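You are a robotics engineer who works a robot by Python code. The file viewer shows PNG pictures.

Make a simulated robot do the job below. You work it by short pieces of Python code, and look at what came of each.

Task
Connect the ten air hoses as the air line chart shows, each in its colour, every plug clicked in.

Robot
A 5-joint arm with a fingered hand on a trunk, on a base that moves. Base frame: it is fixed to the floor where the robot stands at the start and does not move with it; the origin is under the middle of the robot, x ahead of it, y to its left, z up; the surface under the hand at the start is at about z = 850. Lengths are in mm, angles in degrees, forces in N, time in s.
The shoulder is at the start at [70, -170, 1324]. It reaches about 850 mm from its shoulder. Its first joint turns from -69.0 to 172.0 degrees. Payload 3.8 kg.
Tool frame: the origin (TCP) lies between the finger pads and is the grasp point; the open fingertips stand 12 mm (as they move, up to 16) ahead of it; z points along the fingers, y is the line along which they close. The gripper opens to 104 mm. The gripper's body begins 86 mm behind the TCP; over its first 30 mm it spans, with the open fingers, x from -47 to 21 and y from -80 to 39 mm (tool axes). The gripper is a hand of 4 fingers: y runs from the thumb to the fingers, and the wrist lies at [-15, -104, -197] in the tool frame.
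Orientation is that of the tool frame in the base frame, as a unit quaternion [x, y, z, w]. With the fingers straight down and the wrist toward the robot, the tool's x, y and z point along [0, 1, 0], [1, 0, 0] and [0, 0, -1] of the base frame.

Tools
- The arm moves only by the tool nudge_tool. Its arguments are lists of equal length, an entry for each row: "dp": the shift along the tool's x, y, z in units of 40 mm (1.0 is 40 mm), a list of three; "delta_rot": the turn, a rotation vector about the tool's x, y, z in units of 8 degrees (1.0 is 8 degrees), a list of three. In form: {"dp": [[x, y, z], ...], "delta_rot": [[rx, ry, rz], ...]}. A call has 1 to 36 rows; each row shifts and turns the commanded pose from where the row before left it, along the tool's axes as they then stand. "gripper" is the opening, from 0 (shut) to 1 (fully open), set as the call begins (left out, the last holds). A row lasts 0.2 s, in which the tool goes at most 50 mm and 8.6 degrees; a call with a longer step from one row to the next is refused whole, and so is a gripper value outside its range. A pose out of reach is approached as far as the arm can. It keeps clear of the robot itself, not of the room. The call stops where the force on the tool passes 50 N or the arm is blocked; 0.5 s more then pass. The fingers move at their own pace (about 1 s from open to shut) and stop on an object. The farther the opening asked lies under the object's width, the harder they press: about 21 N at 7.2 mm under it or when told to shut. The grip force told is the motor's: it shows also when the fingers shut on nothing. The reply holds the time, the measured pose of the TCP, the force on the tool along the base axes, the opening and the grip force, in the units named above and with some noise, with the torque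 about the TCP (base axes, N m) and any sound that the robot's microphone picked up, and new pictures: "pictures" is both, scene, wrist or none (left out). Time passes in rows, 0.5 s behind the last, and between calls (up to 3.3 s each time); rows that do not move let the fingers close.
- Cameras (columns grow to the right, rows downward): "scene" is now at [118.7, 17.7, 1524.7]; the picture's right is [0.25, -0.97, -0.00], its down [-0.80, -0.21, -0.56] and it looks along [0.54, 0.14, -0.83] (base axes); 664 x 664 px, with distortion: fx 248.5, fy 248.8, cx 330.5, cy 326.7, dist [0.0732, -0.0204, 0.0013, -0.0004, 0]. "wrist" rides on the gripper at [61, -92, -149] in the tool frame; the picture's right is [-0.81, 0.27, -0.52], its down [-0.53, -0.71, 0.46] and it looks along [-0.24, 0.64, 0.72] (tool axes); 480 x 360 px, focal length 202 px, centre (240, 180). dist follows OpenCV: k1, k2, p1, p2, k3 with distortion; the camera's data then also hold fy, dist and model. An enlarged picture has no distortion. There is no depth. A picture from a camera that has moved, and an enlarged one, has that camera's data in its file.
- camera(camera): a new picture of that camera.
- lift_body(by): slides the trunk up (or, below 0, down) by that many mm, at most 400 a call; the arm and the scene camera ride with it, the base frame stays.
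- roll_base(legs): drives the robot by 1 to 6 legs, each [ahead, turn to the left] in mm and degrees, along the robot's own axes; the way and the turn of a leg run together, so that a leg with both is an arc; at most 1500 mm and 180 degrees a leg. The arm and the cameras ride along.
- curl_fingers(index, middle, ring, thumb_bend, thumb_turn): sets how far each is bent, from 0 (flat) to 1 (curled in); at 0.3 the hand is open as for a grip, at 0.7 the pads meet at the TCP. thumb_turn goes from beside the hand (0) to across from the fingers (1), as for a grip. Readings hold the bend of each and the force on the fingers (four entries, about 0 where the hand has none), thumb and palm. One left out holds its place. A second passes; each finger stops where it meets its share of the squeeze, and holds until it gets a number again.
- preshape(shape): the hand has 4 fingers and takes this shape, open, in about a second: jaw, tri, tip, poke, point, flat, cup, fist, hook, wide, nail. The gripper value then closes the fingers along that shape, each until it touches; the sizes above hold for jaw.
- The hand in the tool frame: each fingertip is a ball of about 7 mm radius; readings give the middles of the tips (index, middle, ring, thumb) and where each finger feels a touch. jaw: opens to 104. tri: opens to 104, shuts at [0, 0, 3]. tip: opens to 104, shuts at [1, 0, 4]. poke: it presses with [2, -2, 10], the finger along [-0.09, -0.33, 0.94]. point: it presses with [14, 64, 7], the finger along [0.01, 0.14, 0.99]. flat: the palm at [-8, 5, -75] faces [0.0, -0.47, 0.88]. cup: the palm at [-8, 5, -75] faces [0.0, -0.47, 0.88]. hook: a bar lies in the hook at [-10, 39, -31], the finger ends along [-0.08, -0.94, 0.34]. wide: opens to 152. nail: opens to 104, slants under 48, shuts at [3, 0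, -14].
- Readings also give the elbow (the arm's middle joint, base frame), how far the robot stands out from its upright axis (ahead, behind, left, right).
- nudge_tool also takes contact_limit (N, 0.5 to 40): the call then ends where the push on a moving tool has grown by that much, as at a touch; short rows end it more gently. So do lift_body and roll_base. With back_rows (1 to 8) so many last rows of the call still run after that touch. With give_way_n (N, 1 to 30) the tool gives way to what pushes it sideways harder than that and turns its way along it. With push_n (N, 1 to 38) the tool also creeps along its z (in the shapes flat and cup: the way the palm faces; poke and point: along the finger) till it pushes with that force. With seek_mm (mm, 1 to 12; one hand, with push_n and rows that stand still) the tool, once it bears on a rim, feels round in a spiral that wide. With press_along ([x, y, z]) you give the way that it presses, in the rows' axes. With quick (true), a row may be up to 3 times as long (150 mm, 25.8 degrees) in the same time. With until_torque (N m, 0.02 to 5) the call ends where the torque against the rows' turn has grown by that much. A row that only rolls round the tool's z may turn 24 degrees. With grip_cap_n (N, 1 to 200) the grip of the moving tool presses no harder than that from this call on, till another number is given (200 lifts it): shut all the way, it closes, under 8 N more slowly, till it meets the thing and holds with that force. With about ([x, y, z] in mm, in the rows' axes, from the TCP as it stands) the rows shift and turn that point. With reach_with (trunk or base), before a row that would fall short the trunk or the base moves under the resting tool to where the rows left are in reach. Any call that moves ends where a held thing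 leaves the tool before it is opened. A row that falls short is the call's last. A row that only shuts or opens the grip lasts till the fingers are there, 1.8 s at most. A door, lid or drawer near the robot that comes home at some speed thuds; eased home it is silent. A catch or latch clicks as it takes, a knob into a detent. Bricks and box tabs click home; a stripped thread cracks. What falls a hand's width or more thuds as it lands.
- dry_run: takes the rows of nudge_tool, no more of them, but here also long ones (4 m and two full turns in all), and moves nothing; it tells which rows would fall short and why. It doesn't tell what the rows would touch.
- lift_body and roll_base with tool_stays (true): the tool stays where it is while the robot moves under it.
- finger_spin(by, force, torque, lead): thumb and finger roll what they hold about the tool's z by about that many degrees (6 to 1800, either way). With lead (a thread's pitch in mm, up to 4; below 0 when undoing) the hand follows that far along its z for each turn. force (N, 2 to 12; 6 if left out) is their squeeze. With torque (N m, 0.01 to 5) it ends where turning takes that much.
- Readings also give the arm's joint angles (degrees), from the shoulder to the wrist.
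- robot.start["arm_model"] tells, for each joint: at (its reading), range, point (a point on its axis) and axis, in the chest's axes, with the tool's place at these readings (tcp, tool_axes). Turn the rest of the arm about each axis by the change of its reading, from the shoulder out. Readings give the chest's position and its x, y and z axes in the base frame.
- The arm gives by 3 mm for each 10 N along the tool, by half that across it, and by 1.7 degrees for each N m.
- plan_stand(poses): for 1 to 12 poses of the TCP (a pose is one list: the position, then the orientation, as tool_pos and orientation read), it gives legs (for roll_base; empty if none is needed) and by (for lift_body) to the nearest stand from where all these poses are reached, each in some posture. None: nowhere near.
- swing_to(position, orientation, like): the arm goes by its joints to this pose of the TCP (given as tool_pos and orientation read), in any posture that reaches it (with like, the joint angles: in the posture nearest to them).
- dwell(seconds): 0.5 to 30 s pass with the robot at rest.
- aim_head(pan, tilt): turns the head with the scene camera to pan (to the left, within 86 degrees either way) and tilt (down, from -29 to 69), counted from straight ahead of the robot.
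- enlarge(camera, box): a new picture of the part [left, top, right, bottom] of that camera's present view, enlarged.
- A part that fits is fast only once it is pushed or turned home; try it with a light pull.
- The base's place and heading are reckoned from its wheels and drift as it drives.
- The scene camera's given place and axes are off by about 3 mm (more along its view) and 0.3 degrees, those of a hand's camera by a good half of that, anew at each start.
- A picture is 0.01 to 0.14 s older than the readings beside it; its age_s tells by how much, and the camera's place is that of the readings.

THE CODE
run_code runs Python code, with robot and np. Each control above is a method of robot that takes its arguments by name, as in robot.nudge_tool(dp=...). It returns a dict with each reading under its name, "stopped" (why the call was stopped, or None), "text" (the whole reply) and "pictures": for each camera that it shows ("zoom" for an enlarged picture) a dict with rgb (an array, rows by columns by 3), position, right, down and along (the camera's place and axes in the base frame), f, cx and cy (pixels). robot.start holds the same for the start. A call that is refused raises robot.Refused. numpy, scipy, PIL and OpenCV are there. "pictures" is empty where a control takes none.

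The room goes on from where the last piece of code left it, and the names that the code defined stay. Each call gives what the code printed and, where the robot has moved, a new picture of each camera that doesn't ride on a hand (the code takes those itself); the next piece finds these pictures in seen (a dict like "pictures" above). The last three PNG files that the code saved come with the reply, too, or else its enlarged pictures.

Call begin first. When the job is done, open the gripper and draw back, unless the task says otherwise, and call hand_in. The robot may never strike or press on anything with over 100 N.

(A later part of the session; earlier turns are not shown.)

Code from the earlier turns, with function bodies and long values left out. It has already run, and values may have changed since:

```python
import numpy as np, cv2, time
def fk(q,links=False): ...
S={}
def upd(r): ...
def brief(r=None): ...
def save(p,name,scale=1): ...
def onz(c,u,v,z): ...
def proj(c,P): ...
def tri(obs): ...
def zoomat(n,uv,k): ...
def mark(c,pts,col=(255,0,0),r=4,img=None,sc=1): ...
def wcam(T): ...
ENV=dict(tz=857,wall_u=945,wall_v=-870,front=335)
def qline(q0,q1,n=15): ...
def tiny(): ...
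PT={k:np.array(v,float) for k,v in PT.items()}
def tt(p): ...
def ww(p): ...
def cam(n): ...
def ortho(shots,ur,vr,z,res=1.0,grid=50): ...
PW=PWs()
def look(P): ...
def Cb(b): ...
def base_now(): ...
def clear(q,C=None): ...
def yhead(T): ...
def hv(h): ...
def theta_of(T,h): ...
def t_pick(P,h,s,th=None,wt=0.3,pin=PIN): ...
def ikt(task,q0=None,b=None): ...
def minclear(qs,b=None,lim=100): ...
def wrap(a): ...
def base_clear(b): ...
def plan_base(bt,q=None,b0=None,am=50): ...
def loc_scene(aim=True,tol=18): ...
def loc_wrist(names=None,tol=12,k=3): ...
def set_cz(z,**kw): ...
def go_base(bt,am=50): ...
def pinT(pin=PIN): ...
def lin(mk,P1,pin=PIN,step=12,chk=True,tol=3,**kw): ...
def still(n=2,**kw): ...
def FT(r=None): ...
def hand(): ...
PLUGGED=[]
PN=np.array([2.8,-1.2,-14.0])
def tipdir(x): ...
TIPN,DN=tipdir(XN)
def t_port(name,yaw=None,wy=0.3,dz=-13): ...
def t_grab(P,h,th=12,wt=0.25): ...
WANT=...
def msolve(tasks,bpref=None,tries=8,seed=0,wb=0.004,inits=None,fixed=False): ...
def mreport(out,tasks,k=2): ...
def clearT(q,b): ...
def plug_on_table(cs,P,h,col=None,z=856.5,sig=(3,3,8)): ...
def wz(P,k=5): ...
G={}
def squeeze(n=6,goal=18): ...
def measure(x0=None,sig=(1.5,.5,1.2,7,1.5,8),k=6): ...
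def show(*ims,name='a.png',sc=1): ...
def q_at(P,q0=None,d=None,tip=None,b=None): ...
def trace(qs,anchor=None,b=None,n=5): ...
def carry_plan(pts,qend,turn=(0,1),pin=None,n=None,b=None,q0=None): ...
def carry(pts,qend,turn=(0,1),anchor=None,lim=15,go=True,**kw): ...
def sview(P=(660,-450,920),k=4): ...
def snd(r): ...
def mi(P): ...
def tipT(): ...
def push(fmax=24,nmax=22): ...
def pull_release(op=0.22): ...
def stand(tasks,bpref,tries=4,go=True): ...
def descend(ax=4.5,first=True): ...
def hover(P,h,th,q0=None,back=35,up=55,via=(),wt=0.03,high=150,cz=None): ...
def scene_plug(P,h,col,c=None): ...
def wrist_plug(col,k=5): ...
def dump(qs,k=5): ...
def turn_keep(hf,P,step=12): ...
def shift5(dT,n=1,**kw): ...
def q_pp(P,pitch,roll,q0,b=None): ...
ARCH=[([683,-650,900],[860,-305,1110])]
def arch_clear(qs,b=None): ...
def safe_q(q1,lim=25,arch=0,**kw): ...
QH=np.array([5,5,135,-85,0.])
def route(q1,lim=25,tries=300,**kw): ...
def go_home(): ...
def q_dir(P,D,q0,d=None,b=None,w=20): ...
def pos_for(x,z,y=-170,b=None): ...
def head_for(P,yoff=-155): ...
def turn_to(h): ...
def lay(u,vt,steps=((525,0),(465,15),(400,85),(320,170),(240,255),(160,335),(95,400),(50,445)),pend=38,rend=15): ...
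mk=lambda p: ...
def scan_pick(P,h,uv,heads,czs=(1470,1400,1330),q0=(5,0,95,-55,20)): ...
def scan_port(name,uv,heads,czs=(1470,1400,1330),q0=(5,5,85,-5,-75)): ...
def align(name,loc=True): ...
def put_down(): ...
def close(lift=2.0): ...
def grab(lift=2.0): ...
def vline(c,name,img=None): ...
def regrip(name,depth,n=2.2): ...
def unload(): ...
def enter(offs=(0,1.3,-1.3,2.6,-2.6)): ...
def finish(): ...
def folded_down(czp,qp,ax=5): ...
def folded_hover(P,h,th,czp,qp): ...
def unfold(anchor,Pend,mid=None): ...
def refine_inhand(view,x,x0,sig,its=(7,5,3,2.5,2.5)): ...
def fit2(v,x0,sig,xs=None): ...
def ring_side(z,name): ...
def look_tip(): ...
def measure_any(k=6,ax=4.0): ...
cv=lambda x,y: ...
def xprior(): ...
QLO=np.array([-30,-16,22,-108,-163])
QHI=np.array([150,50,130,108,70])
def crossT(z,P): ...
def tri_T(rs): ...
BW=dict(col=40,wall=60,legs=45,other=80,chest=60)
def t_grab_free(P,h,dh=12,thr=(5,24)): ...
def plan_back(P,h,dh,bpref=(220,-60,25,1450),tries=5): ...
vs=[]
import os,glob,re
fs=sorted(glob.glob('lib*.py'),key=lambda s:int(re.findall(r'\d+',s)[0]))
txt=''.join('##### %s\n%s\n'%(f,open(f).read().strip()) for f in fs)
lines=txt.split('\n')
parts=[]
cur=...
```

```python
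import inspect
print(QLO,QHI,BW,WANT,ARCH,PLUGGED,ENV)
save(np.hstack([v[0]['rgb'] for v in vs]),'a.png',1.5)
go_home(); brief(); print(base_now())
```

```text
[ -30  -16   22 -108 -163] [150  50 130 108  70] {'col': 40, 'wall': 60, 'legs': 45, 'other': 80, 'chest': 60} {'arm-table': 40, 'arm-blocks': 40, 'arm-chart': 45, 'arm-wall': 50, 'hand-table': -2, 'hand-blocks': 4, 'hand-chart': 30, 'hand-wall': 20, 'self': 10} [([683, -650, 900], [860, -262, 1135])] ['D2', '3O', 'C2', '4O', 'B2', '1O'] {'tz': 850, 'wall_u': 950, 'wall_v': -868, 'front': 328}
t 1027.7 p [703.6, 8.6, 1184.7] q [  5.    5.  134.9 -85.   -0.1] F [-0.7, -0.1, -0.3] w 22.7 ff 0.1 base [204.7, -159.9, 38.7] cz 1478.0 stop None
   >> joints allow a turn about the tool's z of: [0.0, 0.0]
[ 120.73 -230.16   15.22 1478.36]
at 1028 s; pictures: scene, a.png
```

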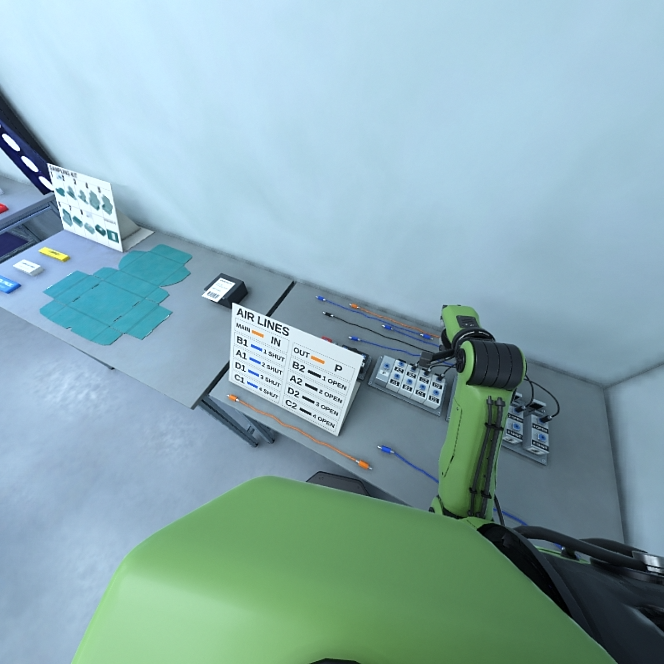

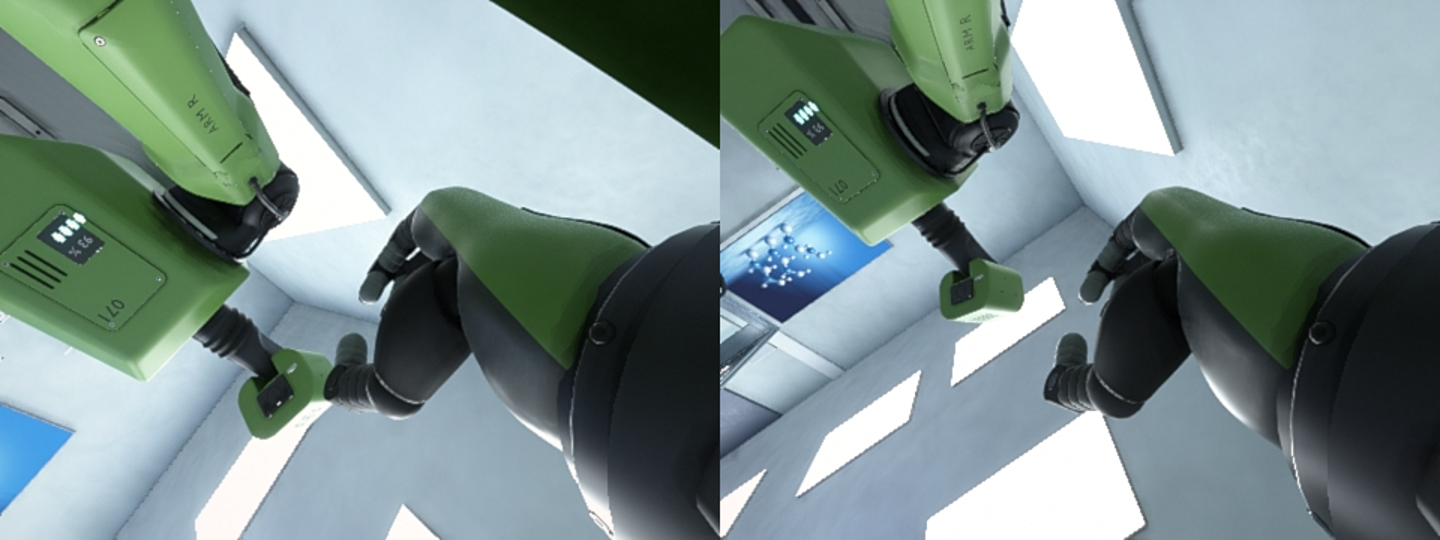

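```python
Ci=np.linalg.inv(vs[0][1])
for nm,a,b in [('corner',(146,380),(150,245)),('disp',(70,238),(84,119)),('screw',(111,324),(126,206))]:
    P,e=tri([(vs[0][0],a[0]/1.5,a[1]/1.5),(vs[1][0],b[0]/1.5,b[1]/1.5)]); print(nm,Ci[:3]@np.r_[P,1],e)
ims=[]
for c,C in vs:
    im=cv2.resize(c['rgb'],None,fx=1.5,fy=1.5).copy()
    for x in (160,):
      for z in (50,-50,-150,-200,-250,-290):
        pts=np.array([[x,y,z,1] for y in (-140,0,140)])@C.T
        uv=(proj(c,pts[:,:3])*1.5).astype(int); cv2.polylines(im,[uv.astype(np.int32)],False,(255,0,0),1); cv2.putText(im,str(z),tuple(int(a) for a in uv[0]),0,.4,(255,255,0))
    ims.append(im)
save(np.hstack(ims),'a.png'); print(S['r']['stands out'], S['r']['trunk travel left (down, up)'])
```

```text
corner [98.41 79.96 72.36] [0.81 0.81]
disp [134.8  -21.29 -72.58] [0.78 0.78]
screw [126.61  31.83   8.49] [6.69 6.69]
[542.0, 272.0, 309.0, 309.0] [-933.0, 7.0]
at 1028 s; pictures: a.png
```

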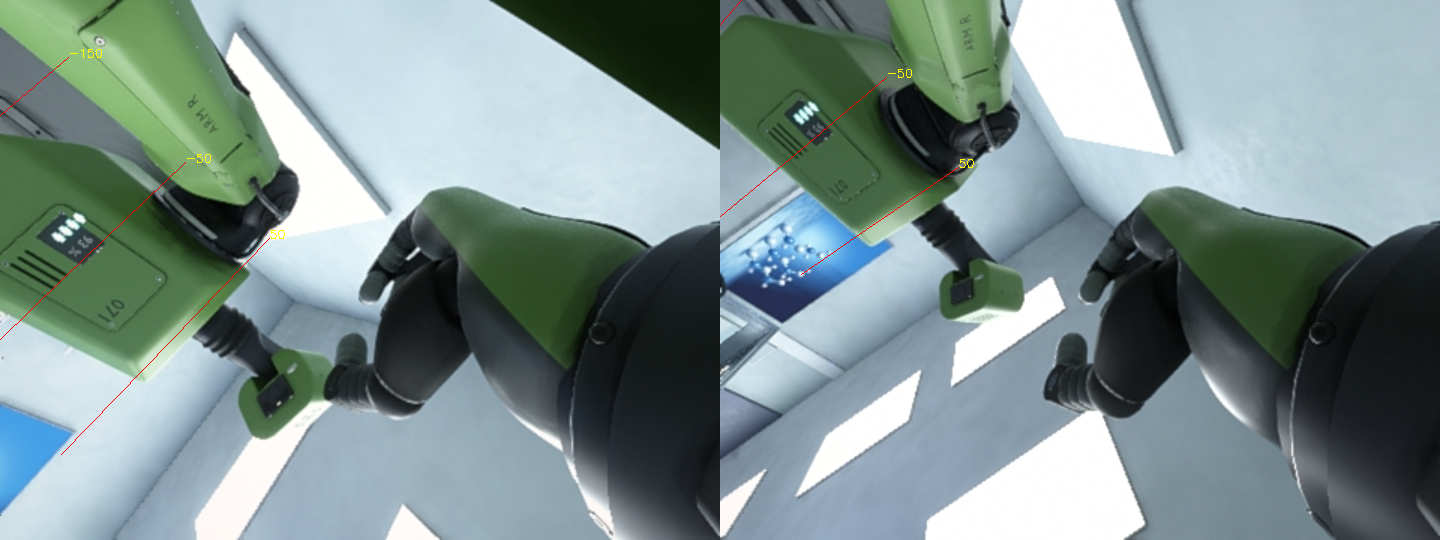

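```python
CHEST=np.array([[x,y,z] for x in (40,160) for y in (-125,0,125) for z in (-270,-130)],float)
c=loc_scene(); 
c=look(ww([800,0,857]))
sh=[zoomat('scene',proj(c,ww([u,v,857])),4) for u in (820,) for v in (150,-50,-250)]
save(ortho(sh,(620,960),(-400,300),857,0.6),'b.png')
o=plan_back((812,110),90,10,bpref=(169,-320,68,1250),tries=4)
o2=plan_back((812,110),90,10,bpref=(220,-100,40,1400),tries=4)
```

```text
frame: n 14 shift [ 0.04  0.08  0.07 -0.  ] rms 0.05
theta 22
cost 0.0 b [ 164. -360.   72. 1230.] q [ 33.  28.  65. -65.  70.] yh 1 err 0.0 {'hand-table': 0, 'arm-blocks': 40, 'arm-chart': 45} {'col': 40, 'chest': 60}

cost 45.9 b [ 164. -208.   76. 1480.] q [ 25.  30.  20. -23.  61.] yh 10 err 1.0 {'hand-table': 0, 'arm-chart': 23} {'col': 37}

theta 24
cost 0.7 b [ 167. -347.   70. 1243.] q [ 31.  26.  66. -62.  70.] yh 1 err 0.1 {'hand-table': 0, 'arm-blocks': 40, 'arm-chart': 45} {'col': 40}

cost 46.4 b [ 163. -207.   77. 1480.] q [ 25.  31.  21. -24.  61.] yh 10 err 1.1 {'hand-table': 0, 'arm-chart': 23} {'col': 37}
at 1031 s; pictures: scene, b.png
```

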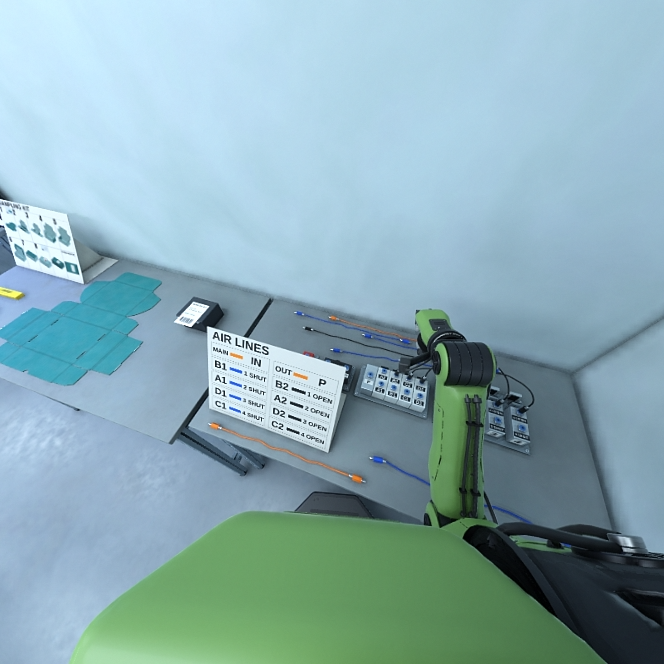

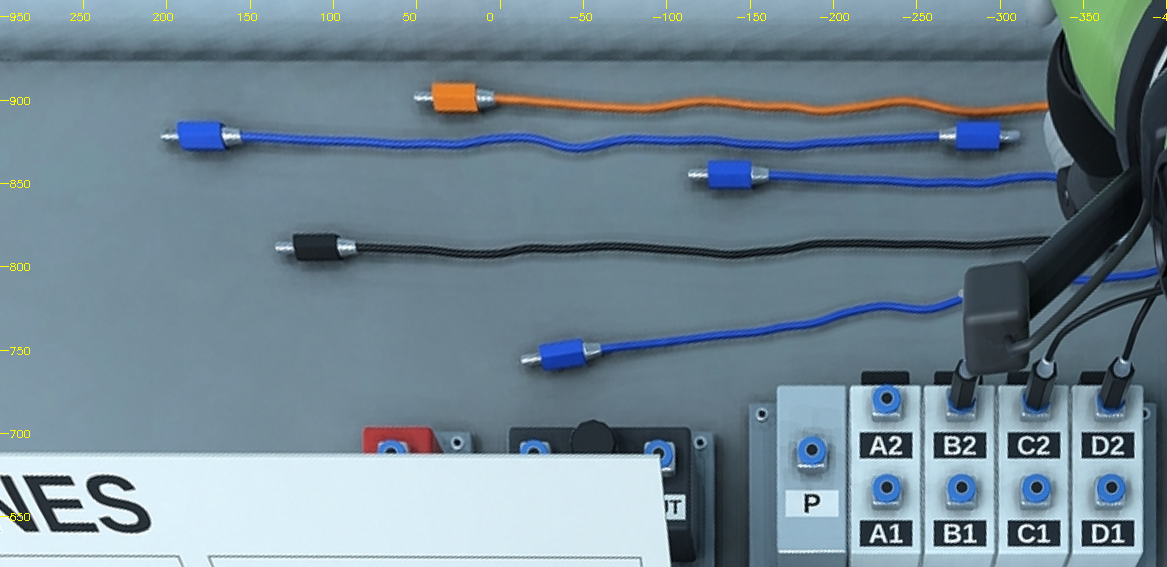

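```python
bt=np.array([165,-352,71.]); tk=t_grab((812,110),90,22)
o=msolve([tk],bpref=np.r_[bt,1240],tries=2,fixed=True); mreport(o,[tk],1); czp,qp=o[0][2][0]
for cz in range(int(czp),1490,40): print(cz,minclear([qp],np.r_[bt,cz]),round(arch_clear([qp],np.r_[bt,cz])))
QT=np.array([35,5,125,-85,40.]); print(Cb(base_now())@fk(QT))
print(plan_base(bt,q=QH),plan_base(bt,q=QT))
print(minclear(qline(QT,qp),np.r_[bt,1478]))
```

```text
cost 0.6 b [ 165. -352.   71. 1231.] q [ 32.  28.  66. -66.  70.] yh 0 err 0.3 {'hand-table': 0, 'arm-blocks': 39, 'arm-chart': 45} {'col': 40, 'chest': 61}

1231 {'arm-table': 81, 'hand-table': -1, 'arm-blocks': 38, 'hand-blocks': 21, 'arm-chart': 46, 'hand-wall': 81} 71
1271 {'hand-table': 39, 'arm-blocks': 78, 'hand-blocks': 42, 'arm-chart': 27, 'hand-wall': 81} 71
1311 {'hand-table': 79, 'hand-blocks': 77, 'arm-chart': 7, 'hand-wall': 81} 71
1351 {'arm-chart': 0, 'hand-wall': 81} 71
1391 {'arm-chart': 21, 'hand-wall': 81} 72
1431 {'arm-chart': 53, 'hand-wall': 81} 83
1471 {'arm-chart': 85, 'hand-wall': 81} 103
[[  -0.01    0.82    0.57  765.84]
 [   0.83   -0.31    0.47 -229.43]
 [   0.56    0.47   -0.68 1398.39]
 [   0.      0.      0.      1.  ]]
[[0, np.float64(70.4414354740463)], [np.float64(-270.51760206945005), 0], [0, np.float64(-19.373365386646526)], [np.float64(161.64467204334326), 0], [0, np.float64(4.71056191934818)]] [[0, np.float64(70.4414354740463)], [np.float64(-270.51760206945005), 0], [0, np.float64(-19.373365386646526)], [np.float64(161.64467204334326), 0], [0, np.float64(4.71056191934818)]]
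{'arm-chart': 63, 'hand-wall': 81, 'self': 57}
at 1031 s; pictures: none, as the robot has not moved
```

```python
b=np.r_[bt,czp]
for v in (60,0,-50,-100,-150):
  for z in (930,1000):
    q,e=ikt(t_pick(np.array([812,v,z]),90,1,22,wt=0.03,pin=PN),qp,b)
    col=[ (min(x for k,x in clear(q,np.r_[bt,cz]).items() if 'chart' in k),arch_clear([q],np.r_[bt,cz])) for cz in range(int(czp),1490,25)]
    print(v,z,q.round(0),'e %.1f'%e,np.min(col,0).round(0),minclear([q],b,lim=60),minclear(qline(q,qp+[3,0,0,0,0]),b,lim=60))
```

```text
60 930 [ 34.  32.  79. -89.  61.] e 0.4 [17. 48.] {'arm-blocks': 51, 'arm-chart': 43} {'hand-table': 30, 'arm-blocks': 51, 'hand-blocks': 45, 'arm-chart': 37}
60 1000 [ 41.  34.  82. -99.  57.] e 0.4 [20. 44.] {'arm-chart': 28} {'hand-table': 30, 'arm-blocks': 51, 'hand-blocks': 46, 'arm-chart': 28}
0 930 [ 30.  36.  85. -99.  56.] e 0.7 [38. 30.] {'arm-blocks': 47, 'arm-chart': 54} {'hand-table': 30, 'arm-blocks': 46, 'hand-blocks': 42, 'arm-chart': 37}
0 1000 [  37.   38.   88. -108.   51.] e 0.7 [40. 20.] {'arm-chart': 44} {'hand-table': 30, 'arm-blocks': 51, 'hand-blocks': 46, 'arm-chart': 37}
-50 930 [  26.   40.   89. -106.   52.] e 1.0 [52. 19.] {'arm-blocks': 43} {'hand-table': 30, 'arm-blocks': 43, 'hand-blocks': 40, 'arm-chart': 37}
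-50 1000 [  34.   42.   92. -115.   47.] e 1.0 [56.  4.] {'arm-blocks': 51, 'arm-chart': 56} {'hand-table': 30, 'arm-blocks': 51, 'hand-blocks': 46, 'arm-chart': 37}
-100 930 [  22.   44.   92. -112.   48.] e 1.2 [65.  3.] {'arm-blocks': 39} {'hand-table': 30, 'arm-blocks': 39, 'hand-blocks': 39, 'arm-chart': 37}
-100 1000 [  23.   49.  102. -115.   47.] e 8.5 [64. -7.] {'arm-blocks': 44} {'hand-table': 30, 'arm-blocks': 42, 'hand-blocks': 45, 'arm-chart': 37, 'hand-wall': 58}
-150 930 [  15.   48.   96. -115.   46.] e 2.3 [76. -9.] {'arm-blocks': 39} {'hand-table': 25, 'arm-blocks': 38, 'hand-blocks': 39, 'arm-chart': 37, 'hand-wall': 60}
-150 1000 [  12.   56.  109. -115.   47.] e 15.5 [ 60. -16.] {'arm-blocks': 53, 'arm-chart': 60} {'hand-table': 30, 'arm-blocks': 39, 'hand-blocks': 44, 'arm-chart': 37, 'hand-wall': 51}
at 1031 s; pictures: none, as the robot has not moved
```

```python
route(QT); go_base(bt); c=loc_scene(); print(base_now(),base_clear(base_now()))
P,h,im=scene_plug((812,110),90,'black',look(ww([812,110,857])))
show(im)
```

```text
legs [[0.0, 70.0], [-271.0, 0.0], [0.0, -19.0], [162.0, 0.0], [0.0, 5.0]]
base [ 166.05 -354.18   70.63 1477.19]
no rings seen
[ 165.74 -354.16   70.64 1477.19] {'col': np.float64(39.871824453847296), 'wall': np.float64(193.8433798364249), 'legs': np.float64(205.53261730156504), 'other': np.float64(330.7368500033381), 'chest': np.float64(255.11591650049516)}
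scene plug [808.72 107.76 856.5 ] 59.0 0.29
  not trusted
at 1044 s; pictures: scene, a.png
```

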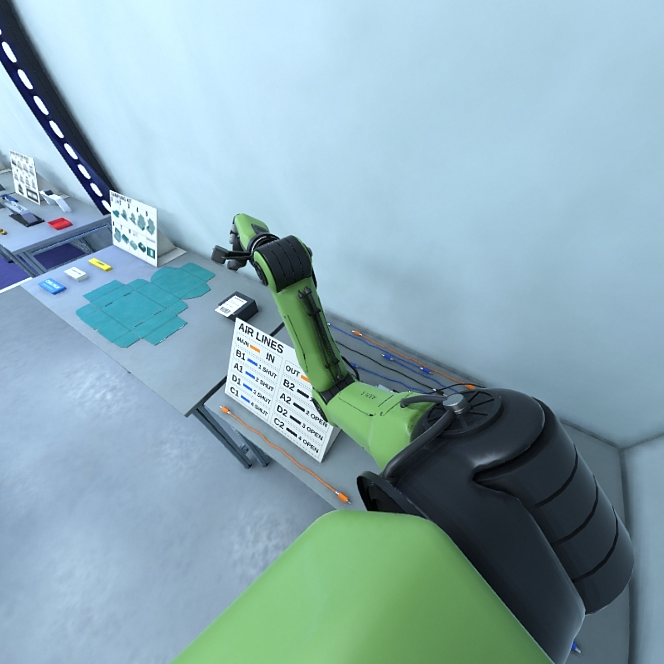

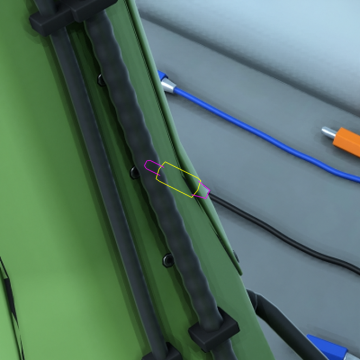

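```python
b=base_now(); b[3]=czp
qpre,e=ikt(t_pick(np.array([812,-20,960.]),90,1,22,wt=0.03,pin=PN),qp,b); print(qpre,e)
route(qpre,gripper=0.25); still(2)
c=cam('wrist'); 
im=mark(c,proj(c,np.array([PW[k] for k in PT])))
obs=loc_wrist(tol=15,k=4); print([o[1] for o in obs],base_now())
save(im,'a.png',2)
```

```text
[  31.91   38.1    88.24 -105.77   52.6 ] 0.7938730065591608
no rings seen
[] [ 166.1  -354.32   70.64 1477.19]
at 1048 s; pictures: scene, a.png
```

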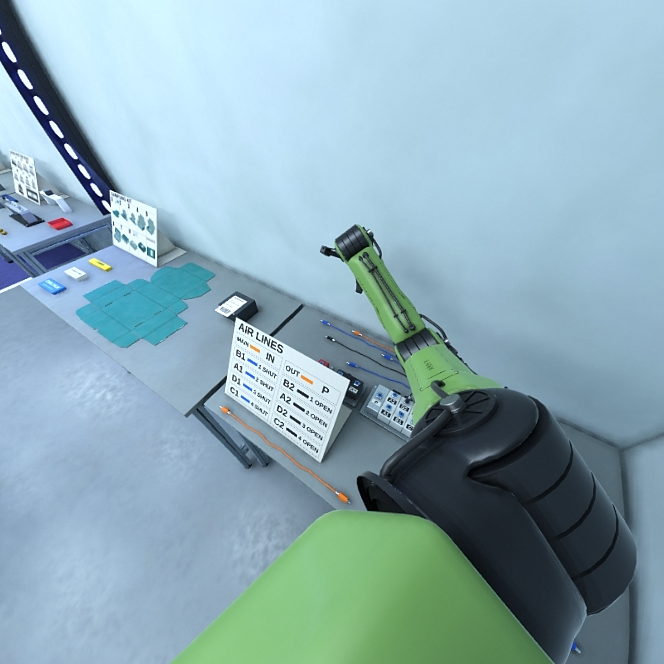

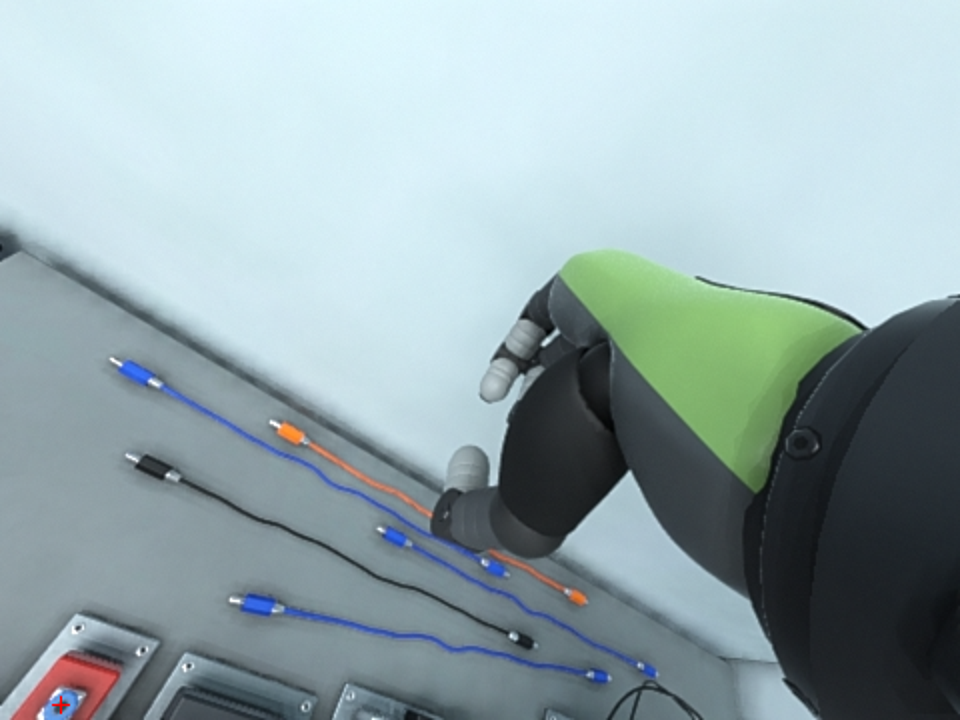

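```python
c=loc_scene(aim=False); print(base_now())
P,h,im=scene_plug((812,110),90,'black',c)
b=base_now(); 
print([ (cz,minclear([S['q']],np.r_[b[:3],cz],lim=60)) for cz in (1400,1350,1300,1235)])
r=set_cz(1235,contact_limit=8); brief()
save(cam('scene'),'b.png'); show(im)
```

```text
frame: n 5 shift [-1.34  0.58  0.01  0.  ] rms 0.04
[ 167.45 -354.87   70.63 1477.18]
scene plug [812.81 109.01 856.5 ] 90.0 0.64
[(1400, {}), (1350, {}), (1300, {'arm-chart': 51}), (1235, {'arm-blocks': 50, 'arm-chart': 53})]
t 1063.9 p [755.5, 307.6, 951.5] q [  31.5   38.2   88.3 -105.3   52.7] F [-0.1, -0.4, 0.1] w 25.3 ff 0.0 base [289.6, -253.9, 94.3] cz 1238.4 stop None
at 1064 s; pictures: scene, b.png, a.png
```

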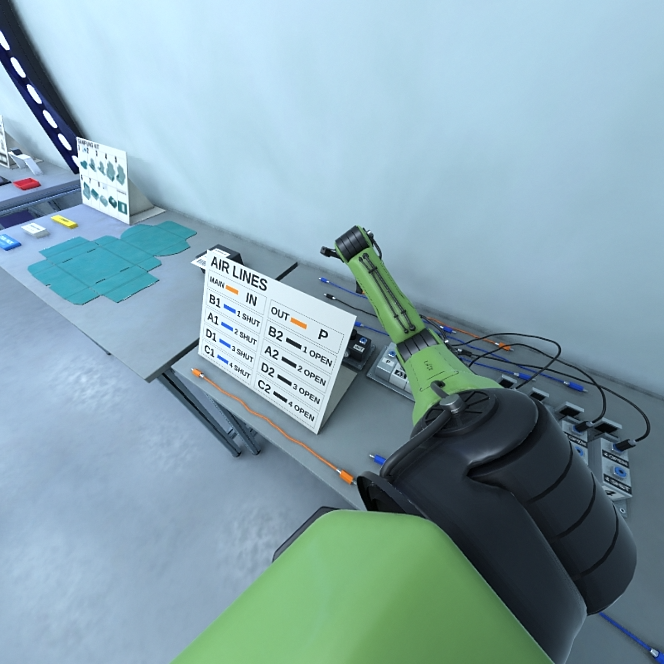

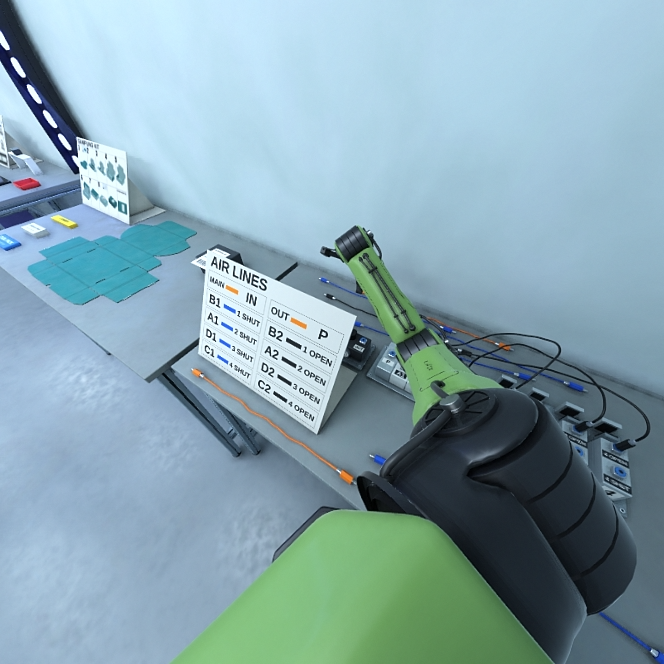

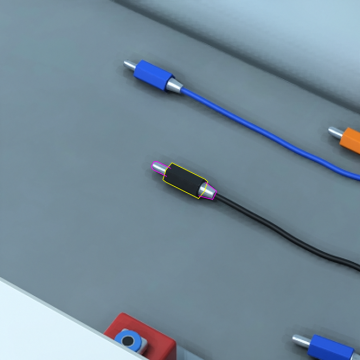

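```python
G.update(P=np.array([P[0],P[1],856.5]),h=h,th=22)
mk=lambda p:t_pick(p,h,1,22,wt=0.03,pin=PN)
lin(mk,G['P']-hv(h)*35+[0,0,57],pin=PN,step=15); still(2,gripper=0.25); brief(); print(minclear([S['q']]))
im=wrist_plug('black'); show(im,cam('wrist'))
```

```text
t 1066.5 p [715.8, 398.6, 898.5] q [ 33.1  30.4  76.2 -81.9  65. ] F [0.5, 0.7, -0.2] w 25.3 ff 0.0 base [289.6, -253.9, 94.3] cz 1238.4 stop None
   >> mean force: [-0.04, -0.34, 0.11] | joints allow a turn about the tool's z of: [0.0, 0.0]
{'arm-table': 98, 'hand-table': 55, 'arm-blocks': 52, 'hand-blocks': 53, 'arm-chart': 44, 'hand-wall': 80}
wrist plug [812.99 106.96 856.5 ] 90.5 0.56 moved [ 0.18 -2.04  0.  ]
at 1067 s; pictures: scene, a.png
```

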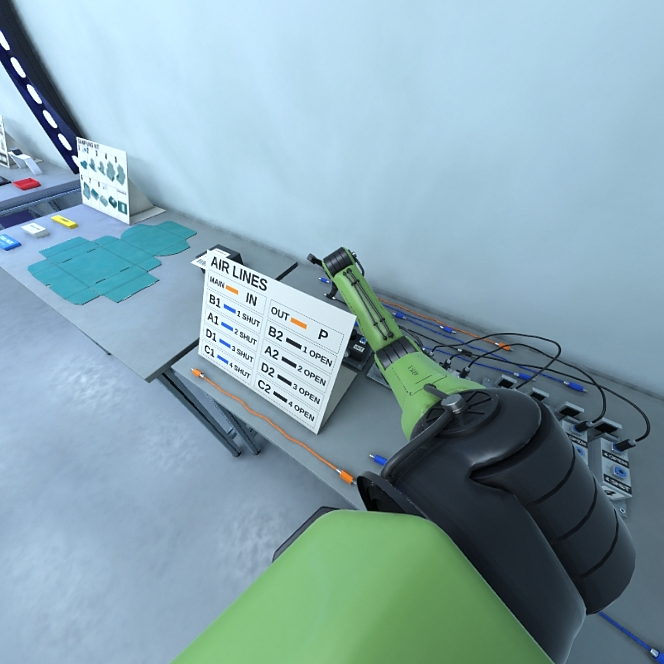

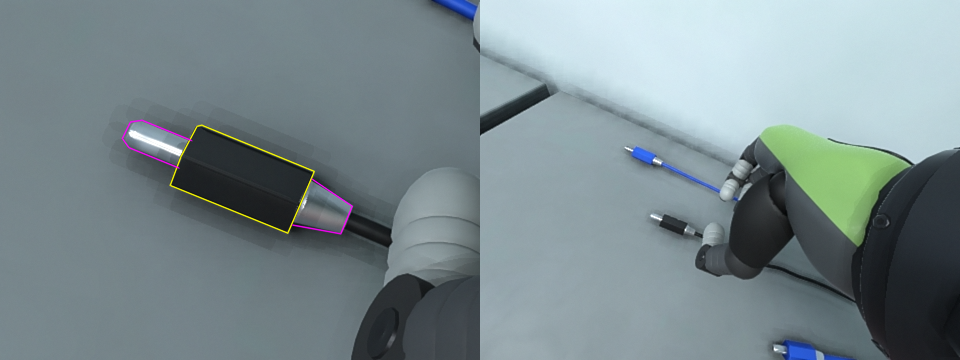

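```python
descend(ax=5); print(S['q']); im=grab(0.8); show(im,cam('wrist'))
```

```text
above [ 0.28  0.35 10.4 ] theta 22.1 y [1.   0.01 0.  ] want [1.   0.01 0.  ]
down [ 0.08 -0.51  2.16] [ 0.13 -0.05  2.66] [0.3, 0.0, 0.0, 0.0, 4.1, 0.1] [None, None, None, [-2.4, -23.3, -7.6]]
[ 31.   27.6  66.8 -64.   70.6]
close at [-0.19 -0.16  2.47] [ 0.18 -0.21  1.69]
w 8.9 ff 7.0 fF [7.9, 0.0, 0.0, 0.0, 7.2, 0.0] tips [2.3, 10.0, -13.2] [3.3, -14.5, -14.8]
w 6.3 ff 8.9 fF [9.2, 0.0, 0.0, 0.1, 8.7, 0.0] tips [4.0, 8.9, -12.6] [3.3, -14.5, -14.8]
inhand [ 6.23 -0.42  3.25 13.55  0.29  0.33] score 0.54 [0.54, 0.46, 0.5, 0.54] touch [[2.9, 3.7, -9.7], [2.1, -8.4, -10.5]]
at 1080 s; pictures: scene, a.png
```

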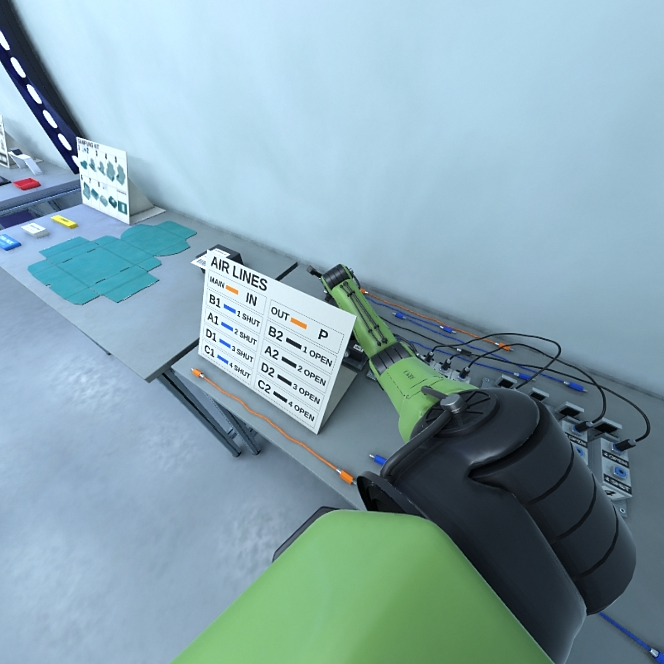

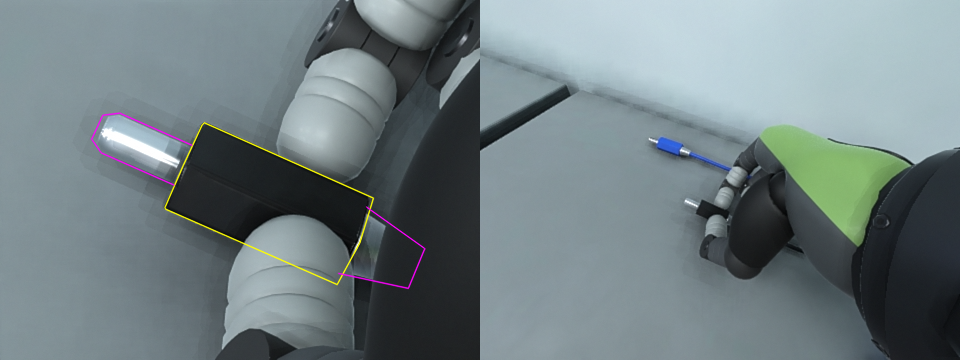

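```python
lin(mk,[813,70,905],pin=PN,step=12); lin(mk,[812,-10,965],pin=PN,step=12); hand()
print([ (cz,minclear([S['q']],np.r_[base_now()[:3],cz],lim=60)) for cz in (1300,1350,1400)])
set_cz(1478); hand(); print(pinT(PN))
q=S['q']
for P_,D_ in (([812,-50,1300],[0,.7,.7]),([812,-70,1400],[0,.2,1]),([800,-70,1520],[0,0,1]),([780,-70,1650],[0,0,1]),([600,-100,1650],[0,0,1])):
    q,e,d=q_dir(np.array(P_,float),D_,q); print(P_,q,e,d,minclear([q]))
show(cam('wrist'),sview((812,-150,950),2.5))
```

```text
w 5.5 ff 9.9 fF [8.2, 0.1, 0.1, 0.0, 7.9, 0.1] tips [3.0, 8.9, -13.4] [3.4, -12.4, -14.5]
[(1300, {'arm-chart': 45}), (1350, {}), (1400, {})]
w 5.8 ff 9.5 fF [9.3, 0.1, 0.0, 0.0, 8.3, 0.0] tips [4.5, 9.5, -13.3] [3.4, -12.4, -14.5]
[ 810.18  -11.43 1202.73]
[812, -50, 1300] [-26.1   92.84 119.97 -71.51 167.  ] 0.1 [0.05 0.73 0.68] {'hand-wall': 92}
[812, -70, 1400] [ -3.42  79.04 126.88 -92.86 167.  ] 0.3 [0.25 0.35 0.9 ] {}
[800, -70, 1520] [ 12.64  79.5  129.96 -96.33 167.  ] 0.2 [0.16 0.1  0.98] {}
[780, -70, 1650] [ 38.28  70.02 128.41 -91.97 144.96] 0.0 [-0. -0.  1.] {}
[600, -100, 1650] [  71.65   34.7   139.   -111.     -5.72] 73.8 [-0.4   0.85 -0.34] {}
at 1087 s; pictures: scene, a.png
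```

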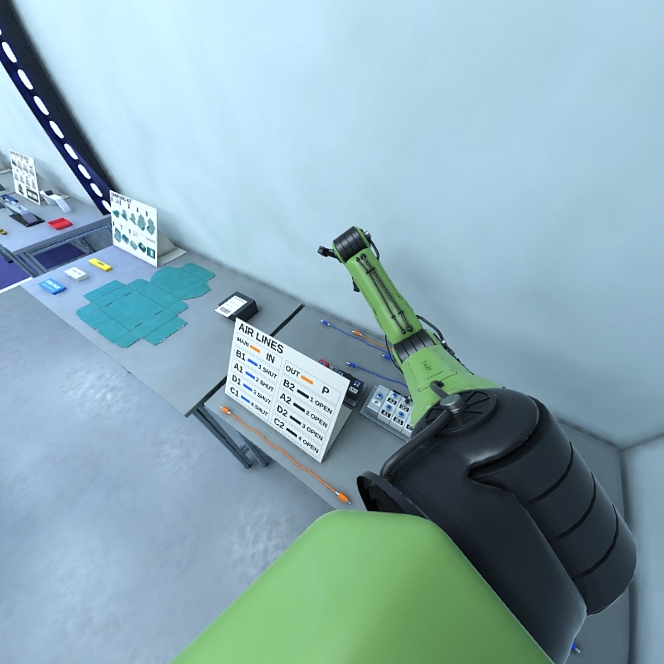

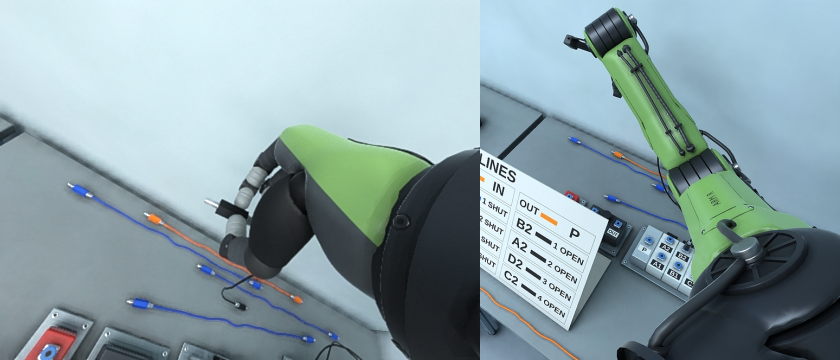

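```python
c=cam('wrist'); print(tt(onz(c,240,306,857)))
for P_ in ([812,-20,1300],[812,-20,1400],[812,-20,1520],[812,-20,1650]):
  for q0_ in ([50,35,80,-60,70],[80,30,60,-30,90]):
    q,e,d=q_dir(np.array(P_,float),[0,0,1],np.array(q0_,float),w=5); print(P_,q,e,d,minclear([q]))
for P_,pit,ro in (([812,-20,1300],40,70),([812,-20,1400],60,90),([812,-20,1520],80,100),([812,-20,1650],100,110)):
    q,e=q_pp(np.array(P_,float),pit,ro,S['q']); print(P_,q,e,(Cb(base_now())@fk(q))[:3,:3]@DN)
```

```text
[ 819.81 -253.54  857.28]
[812, -20, 1300] [ -6.45  66.94 116.12 -66.09 167.  ] 0.0 [0.35 0.33 0.87] {'hand-wall': 92}
[812, -20, 1300] [ -18.95   82.24  114.83  -53.73 -168.  ] 0.0 [0.4  0.28 0.87] {'hand-wall': 89}
[812, -20, 1400] [  2.33  71.35 121.55 -76.63 167.  ] 0.0 [0.27 0.23 0.94] {'hand-wall': 95}
[812, -20, 1400] [ -50.38  128.54  115.49  -98.32 -113.63] 0.0 [-0. -0.  1.] {'hand-wall': 99}
[812, -20, 1520] [ 12.9   77.06 122.51 -76.2  167.  ] 0.0 [0.11 0.09 0.99] {'hand-wall': 94}
[812, -20, 1520] [ 12.9   77.06 122.51 -76.2  167.  ] 0.0 [0.11 0.09 0.99] {'hand-wall': 94}
[812, -20, 1650] [ 43.01  60.88 117.1  -78.14 136.94] 0.0 [0. 0. 1.] {'hand-wall': 95}
[812, -20, 1650] [ 43.01  60.88 117.1  -78.14 136.94] 0.0 [-0.  0.  1.] {'hand-wall': 95}
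[812, -20, 1300] [ 15.54  52.   113.39 -88.93  70.  ] 2.774175780423672e-12 [-0.13  0.99  0.03]
[812, -20, 1400] [  5.64  73.75 119.93 -69.96  89.37] 18.313093131129065 [-0.38  0.92  0.14]
[812, -20, 1520] [ 20.28  73.74 119.47 -68.1   98.92] 35.34505521882278 [-0.4   0.79  0.47]
[812, -20, 1650] [ 30.47  78.66 110.95 -46.56 109.4 ] 27.579437592269816 [-0.61  0.52  0.6 ]
at 1087 s; pictures: none, as the robot has not moved
```

```python
qtop,e,d=q_dir(np.array([805,-30,1650.]),[0,0,1],np.array([43,61,117,-78,137.]),w=5)
qmid,e,d=q_dir(np.array([812,-25,1380.]),[0.2,0.45,0.87],np.array([2,71,121,-76,150.]),w=5); print(qmid,e,d)
qs,q0,em=carry_plan([],qmid); C=Cb(base_now())
for q in qs[::4]: T=C@fk(q); print(q.round(0),(T[:3]@np.r_[PN,1]).round(0),T[:3,:3]@DN)
print(minclear(qs),arch_clear(qs),em)
```

```text
[  3.19  68.85 121.48 -80.45 150.64] 0.0 [0.2  0.45 0.87]
[  31.   38.   90. -104.   58.] [ 810.  -12. 1210.] [ 0.04  0.98 -0.19]
[  27.   40.   98. -104.   73.] [ 811.  -14. 1238.] [0.2  0.98 0.01]
[  24.   43.  105. -103.   89.] [ 811.  -16. 1267.] [0.31 0.92 0.23]
[  21.   47.  110. -101.  104.] [ 811.  -18. 1295.] [0.37 0.81 0.45]
[ 18.  50. 115. -98. 120.] [ 811.  -21. 1323.] [0.39 0.66 0.64]
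[ 14.  55. 119. -93. 135.] [ 812.  -23. 1352.] [0.37 0.49 0.78]
[  6.  65. 121. -84. 149.] [ 813.  -26. 1377.] [0.26 0.42 0.87]
{'hand-wall': 83} 87.82828804687432 3.3830327015105e-11
at 1087 s; pictures: none, as the robot has not moved
```

```python
carry([],qmid); hand(); i1=cam('wrist')
carry([],qtop); hand(); upd(robot.dwell(seconds=2)); print(FT())
c=look(ww([800,-30,1300])); im=measure_any(ax=6); show(i1,im,cam('wrist'))
```

```text
carry rows 26 poserr 0 anchor 0 {'hand-wall': 83}
w 5.9 ff 9.5 fF [9.3, 0.1, 0.1, 0.1, 8.9, 0.1] tips [4.5, 9.5, -13.3] [3.4, -12.4, -14.5]
carry rows 16 poserr 1 anchor 0 {'hand-wall': 96}
w 5.9 ff 9.2 fF [9.3, 0.1, 0.0, 0.1, 9.2, 0.0] tips [3.4, 8.9, -13.1] [3.4, -12.4, -14.5]
[ 0.02 -0.02 -0.28]
inhand [ 6.98 -0.43  4.62  8.38  1.01 -0.55] score 0.53 [0.5, 0.49, 0.53, 0.5] touch [[2.1, 4.4, -9.0], [3.1, -8.1, -10.3]]
at 1101 s; pictures: scene, a.png
```

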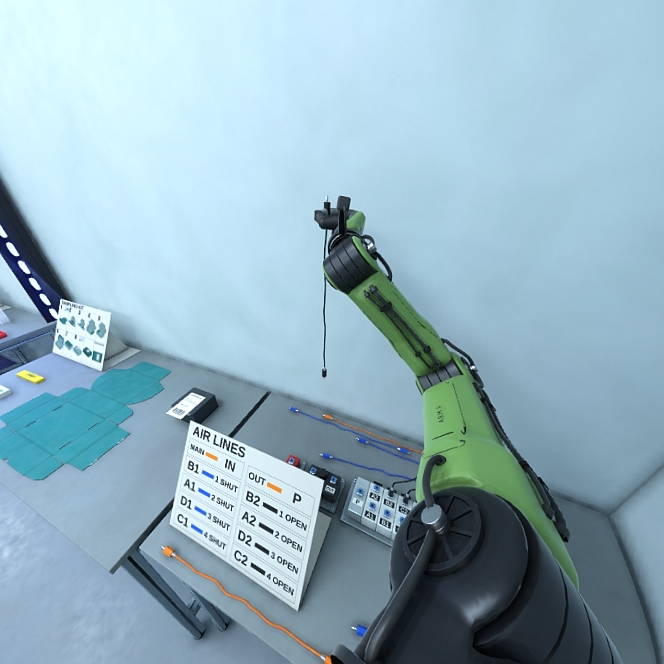

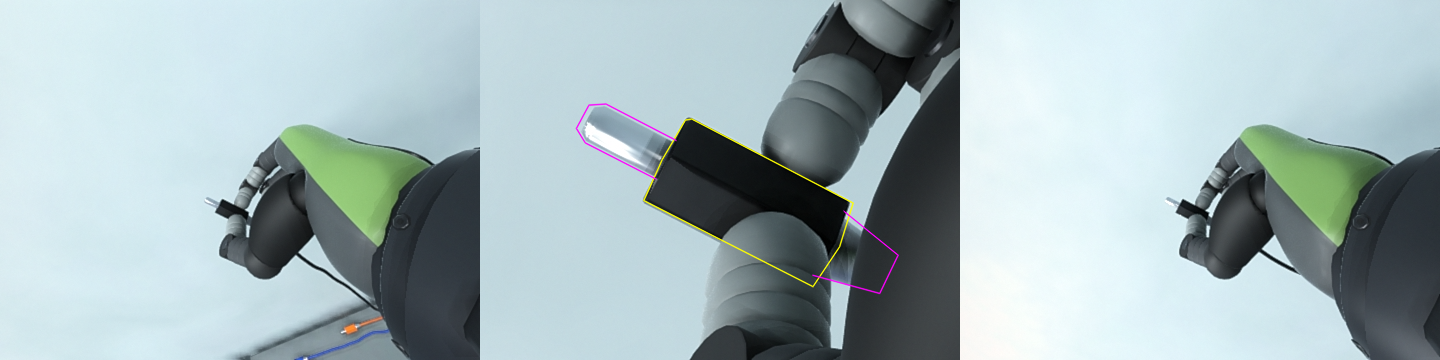

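```python
b=base_now(); Pf=(Cb(b)@np.array([590,-155,0,1]))[:3]; Pf[2]=1700
qf,e=q_pp(Pf,96,92,np.array([60,0,80,-45,92.])); print(Pf,qf,e,(Cb(b)@fk(qf))[:3,:3]@DN)
carry([],qf); hand()
bt=np.array([10,-295,-21.]); print(plan_base(bt))
go_base(bt); loc_scene(); print(base_now(),pinT(PN)); hand(); tiny()
```

```text
[ 509.04  150.47 1700.  ] [ 67.02   1.86 120.97 -91.99  92.  ] 6.512231742243329e-13 [-0.07  0.08  0.99]
carry rows 21 poserr 0 anchor 0 {}
w 5.4 ff 10.0 fF [9.6, 0.1, 0.0, 0.0, 9.7, 0.0] tips [3.4, 8.9, -13.1] [1.7, -13.3, -14.9]
[[0, np.float64(-91.56206990468175)], [np.float64(-166.62810446362988), 0]]
legs [[0.0, -92.0], [-167.0, 0.0]]
base [  10.95 -294.96  -21.47 1479.28]
frame: n 16 shift [-1.81 -2.46  0.06 -0.23] rms 0.04
[  12.15 -295.46  -21.23 1479.32] [ 508.09 -654.7  1701.6 ]
w 5.9 ff 9.8 fF [8.7, 0.1, 0.0, 0.0, 8.6, 0.0] tips [3.9, 10.0, -13.2] [3.3, -13.5, -14.9]
at 1114 s; pictures: scene, t.png
```

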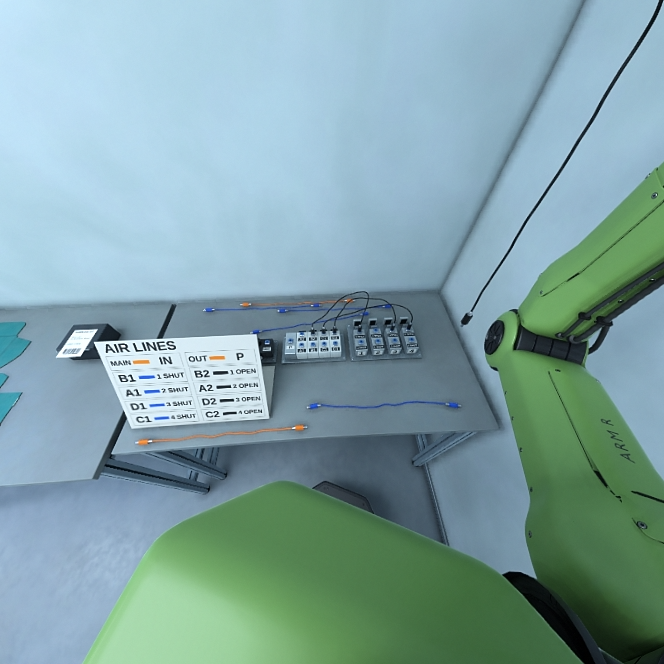

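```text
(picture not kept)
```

```python
STEPS=((600,0),(520,0),(472,10),(450,90),(400,170),(320,260),(240,335),(160,400),(95,445),(60,465))
lay(485,-700,steps=STEPS[:5]); hand(); c=look(ww([500,-550,900])); i1=sview((490,-620,900),3.5)
lay(485,-700,steps=STEPS[5:]); hand(); c=look(ww([500,-450,900])); i2=sview((490,-500,870),2.5); show(i1,i2,sc=1.5)
```

```text
carry rows 14 poserr 0 anchor 0 {'self': 27}
carry rows 5 poserr 0 anchor 0 {'self': 27}
carry rows 5 poserr 0 anchor 0 {'self': 35}
carry rows 5 poserr 0 anchor 0 {'self': 41}
carry rows 5 poserr 0 anchor 0 {'self': 43}
w 5.9 ff 9.2 fF [8.2, 0.0, 0.0, 0.1, 8.1, 0.0] tips [3.9, 10.0, -13.2] [4.0, -13.2, -14.5]
carry rows 5 poserr 0 anchor 0 {'self': 21}
carry rows 5 poserr 0 anchor 0 {'self': 11}
carry rows 5 poserr 0 anchor 0 {'self': 9}
carry rows 5 poserr 0 anchor 0 {'hand-table': 86, 'hand-blocks': 96, 'self': 14}
carry rows 5 poserr 0 anchor 0 {'hand-table': 51, 'hand-blocks': 79, 'hand-chart': 94, 'self': 32}
w 6.1 ff 9.3 fF [9.3, 0.0, 0.0, 0.1, 9.5, 0.0] tips [3.7, 9.5, -14.1] [2.6, -12.7, -14.6]
at 1149 s; pictures: scene, a.png
```

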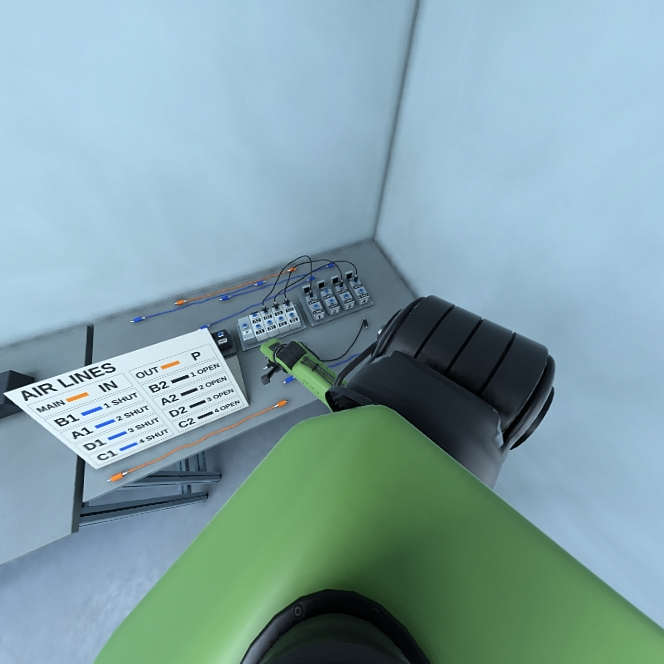

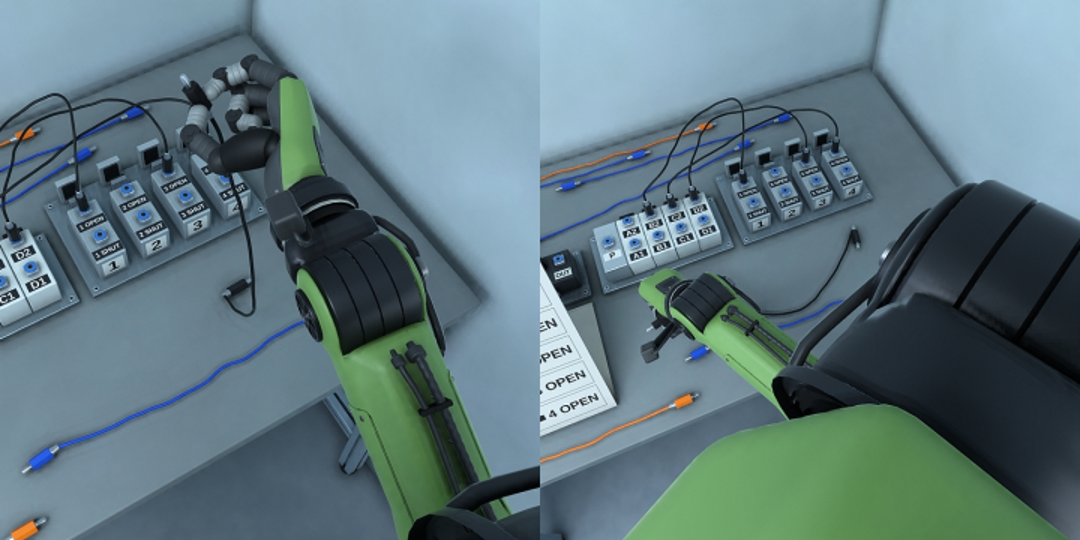

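```python
c=cam('scene'); z=zoomat('scene',proj(c,ww([520,-590,857])),8); save(z,'a.png'); print(base_now(),pinT(PN),S['q'])
save(ortho([z,zoomat('scene',proj(c,ww([480,-480,857])),4)],(380,640),(-720,-300),857,0.5),'b.png')
```

```text
[  13.92 -294.16   26.33 1479.62] [ 484.27 -235.77  908.56] [ -7.2   1.4  92.7 -47.3  14.9]
at 1149 s; pictures: a.png, b.png
```

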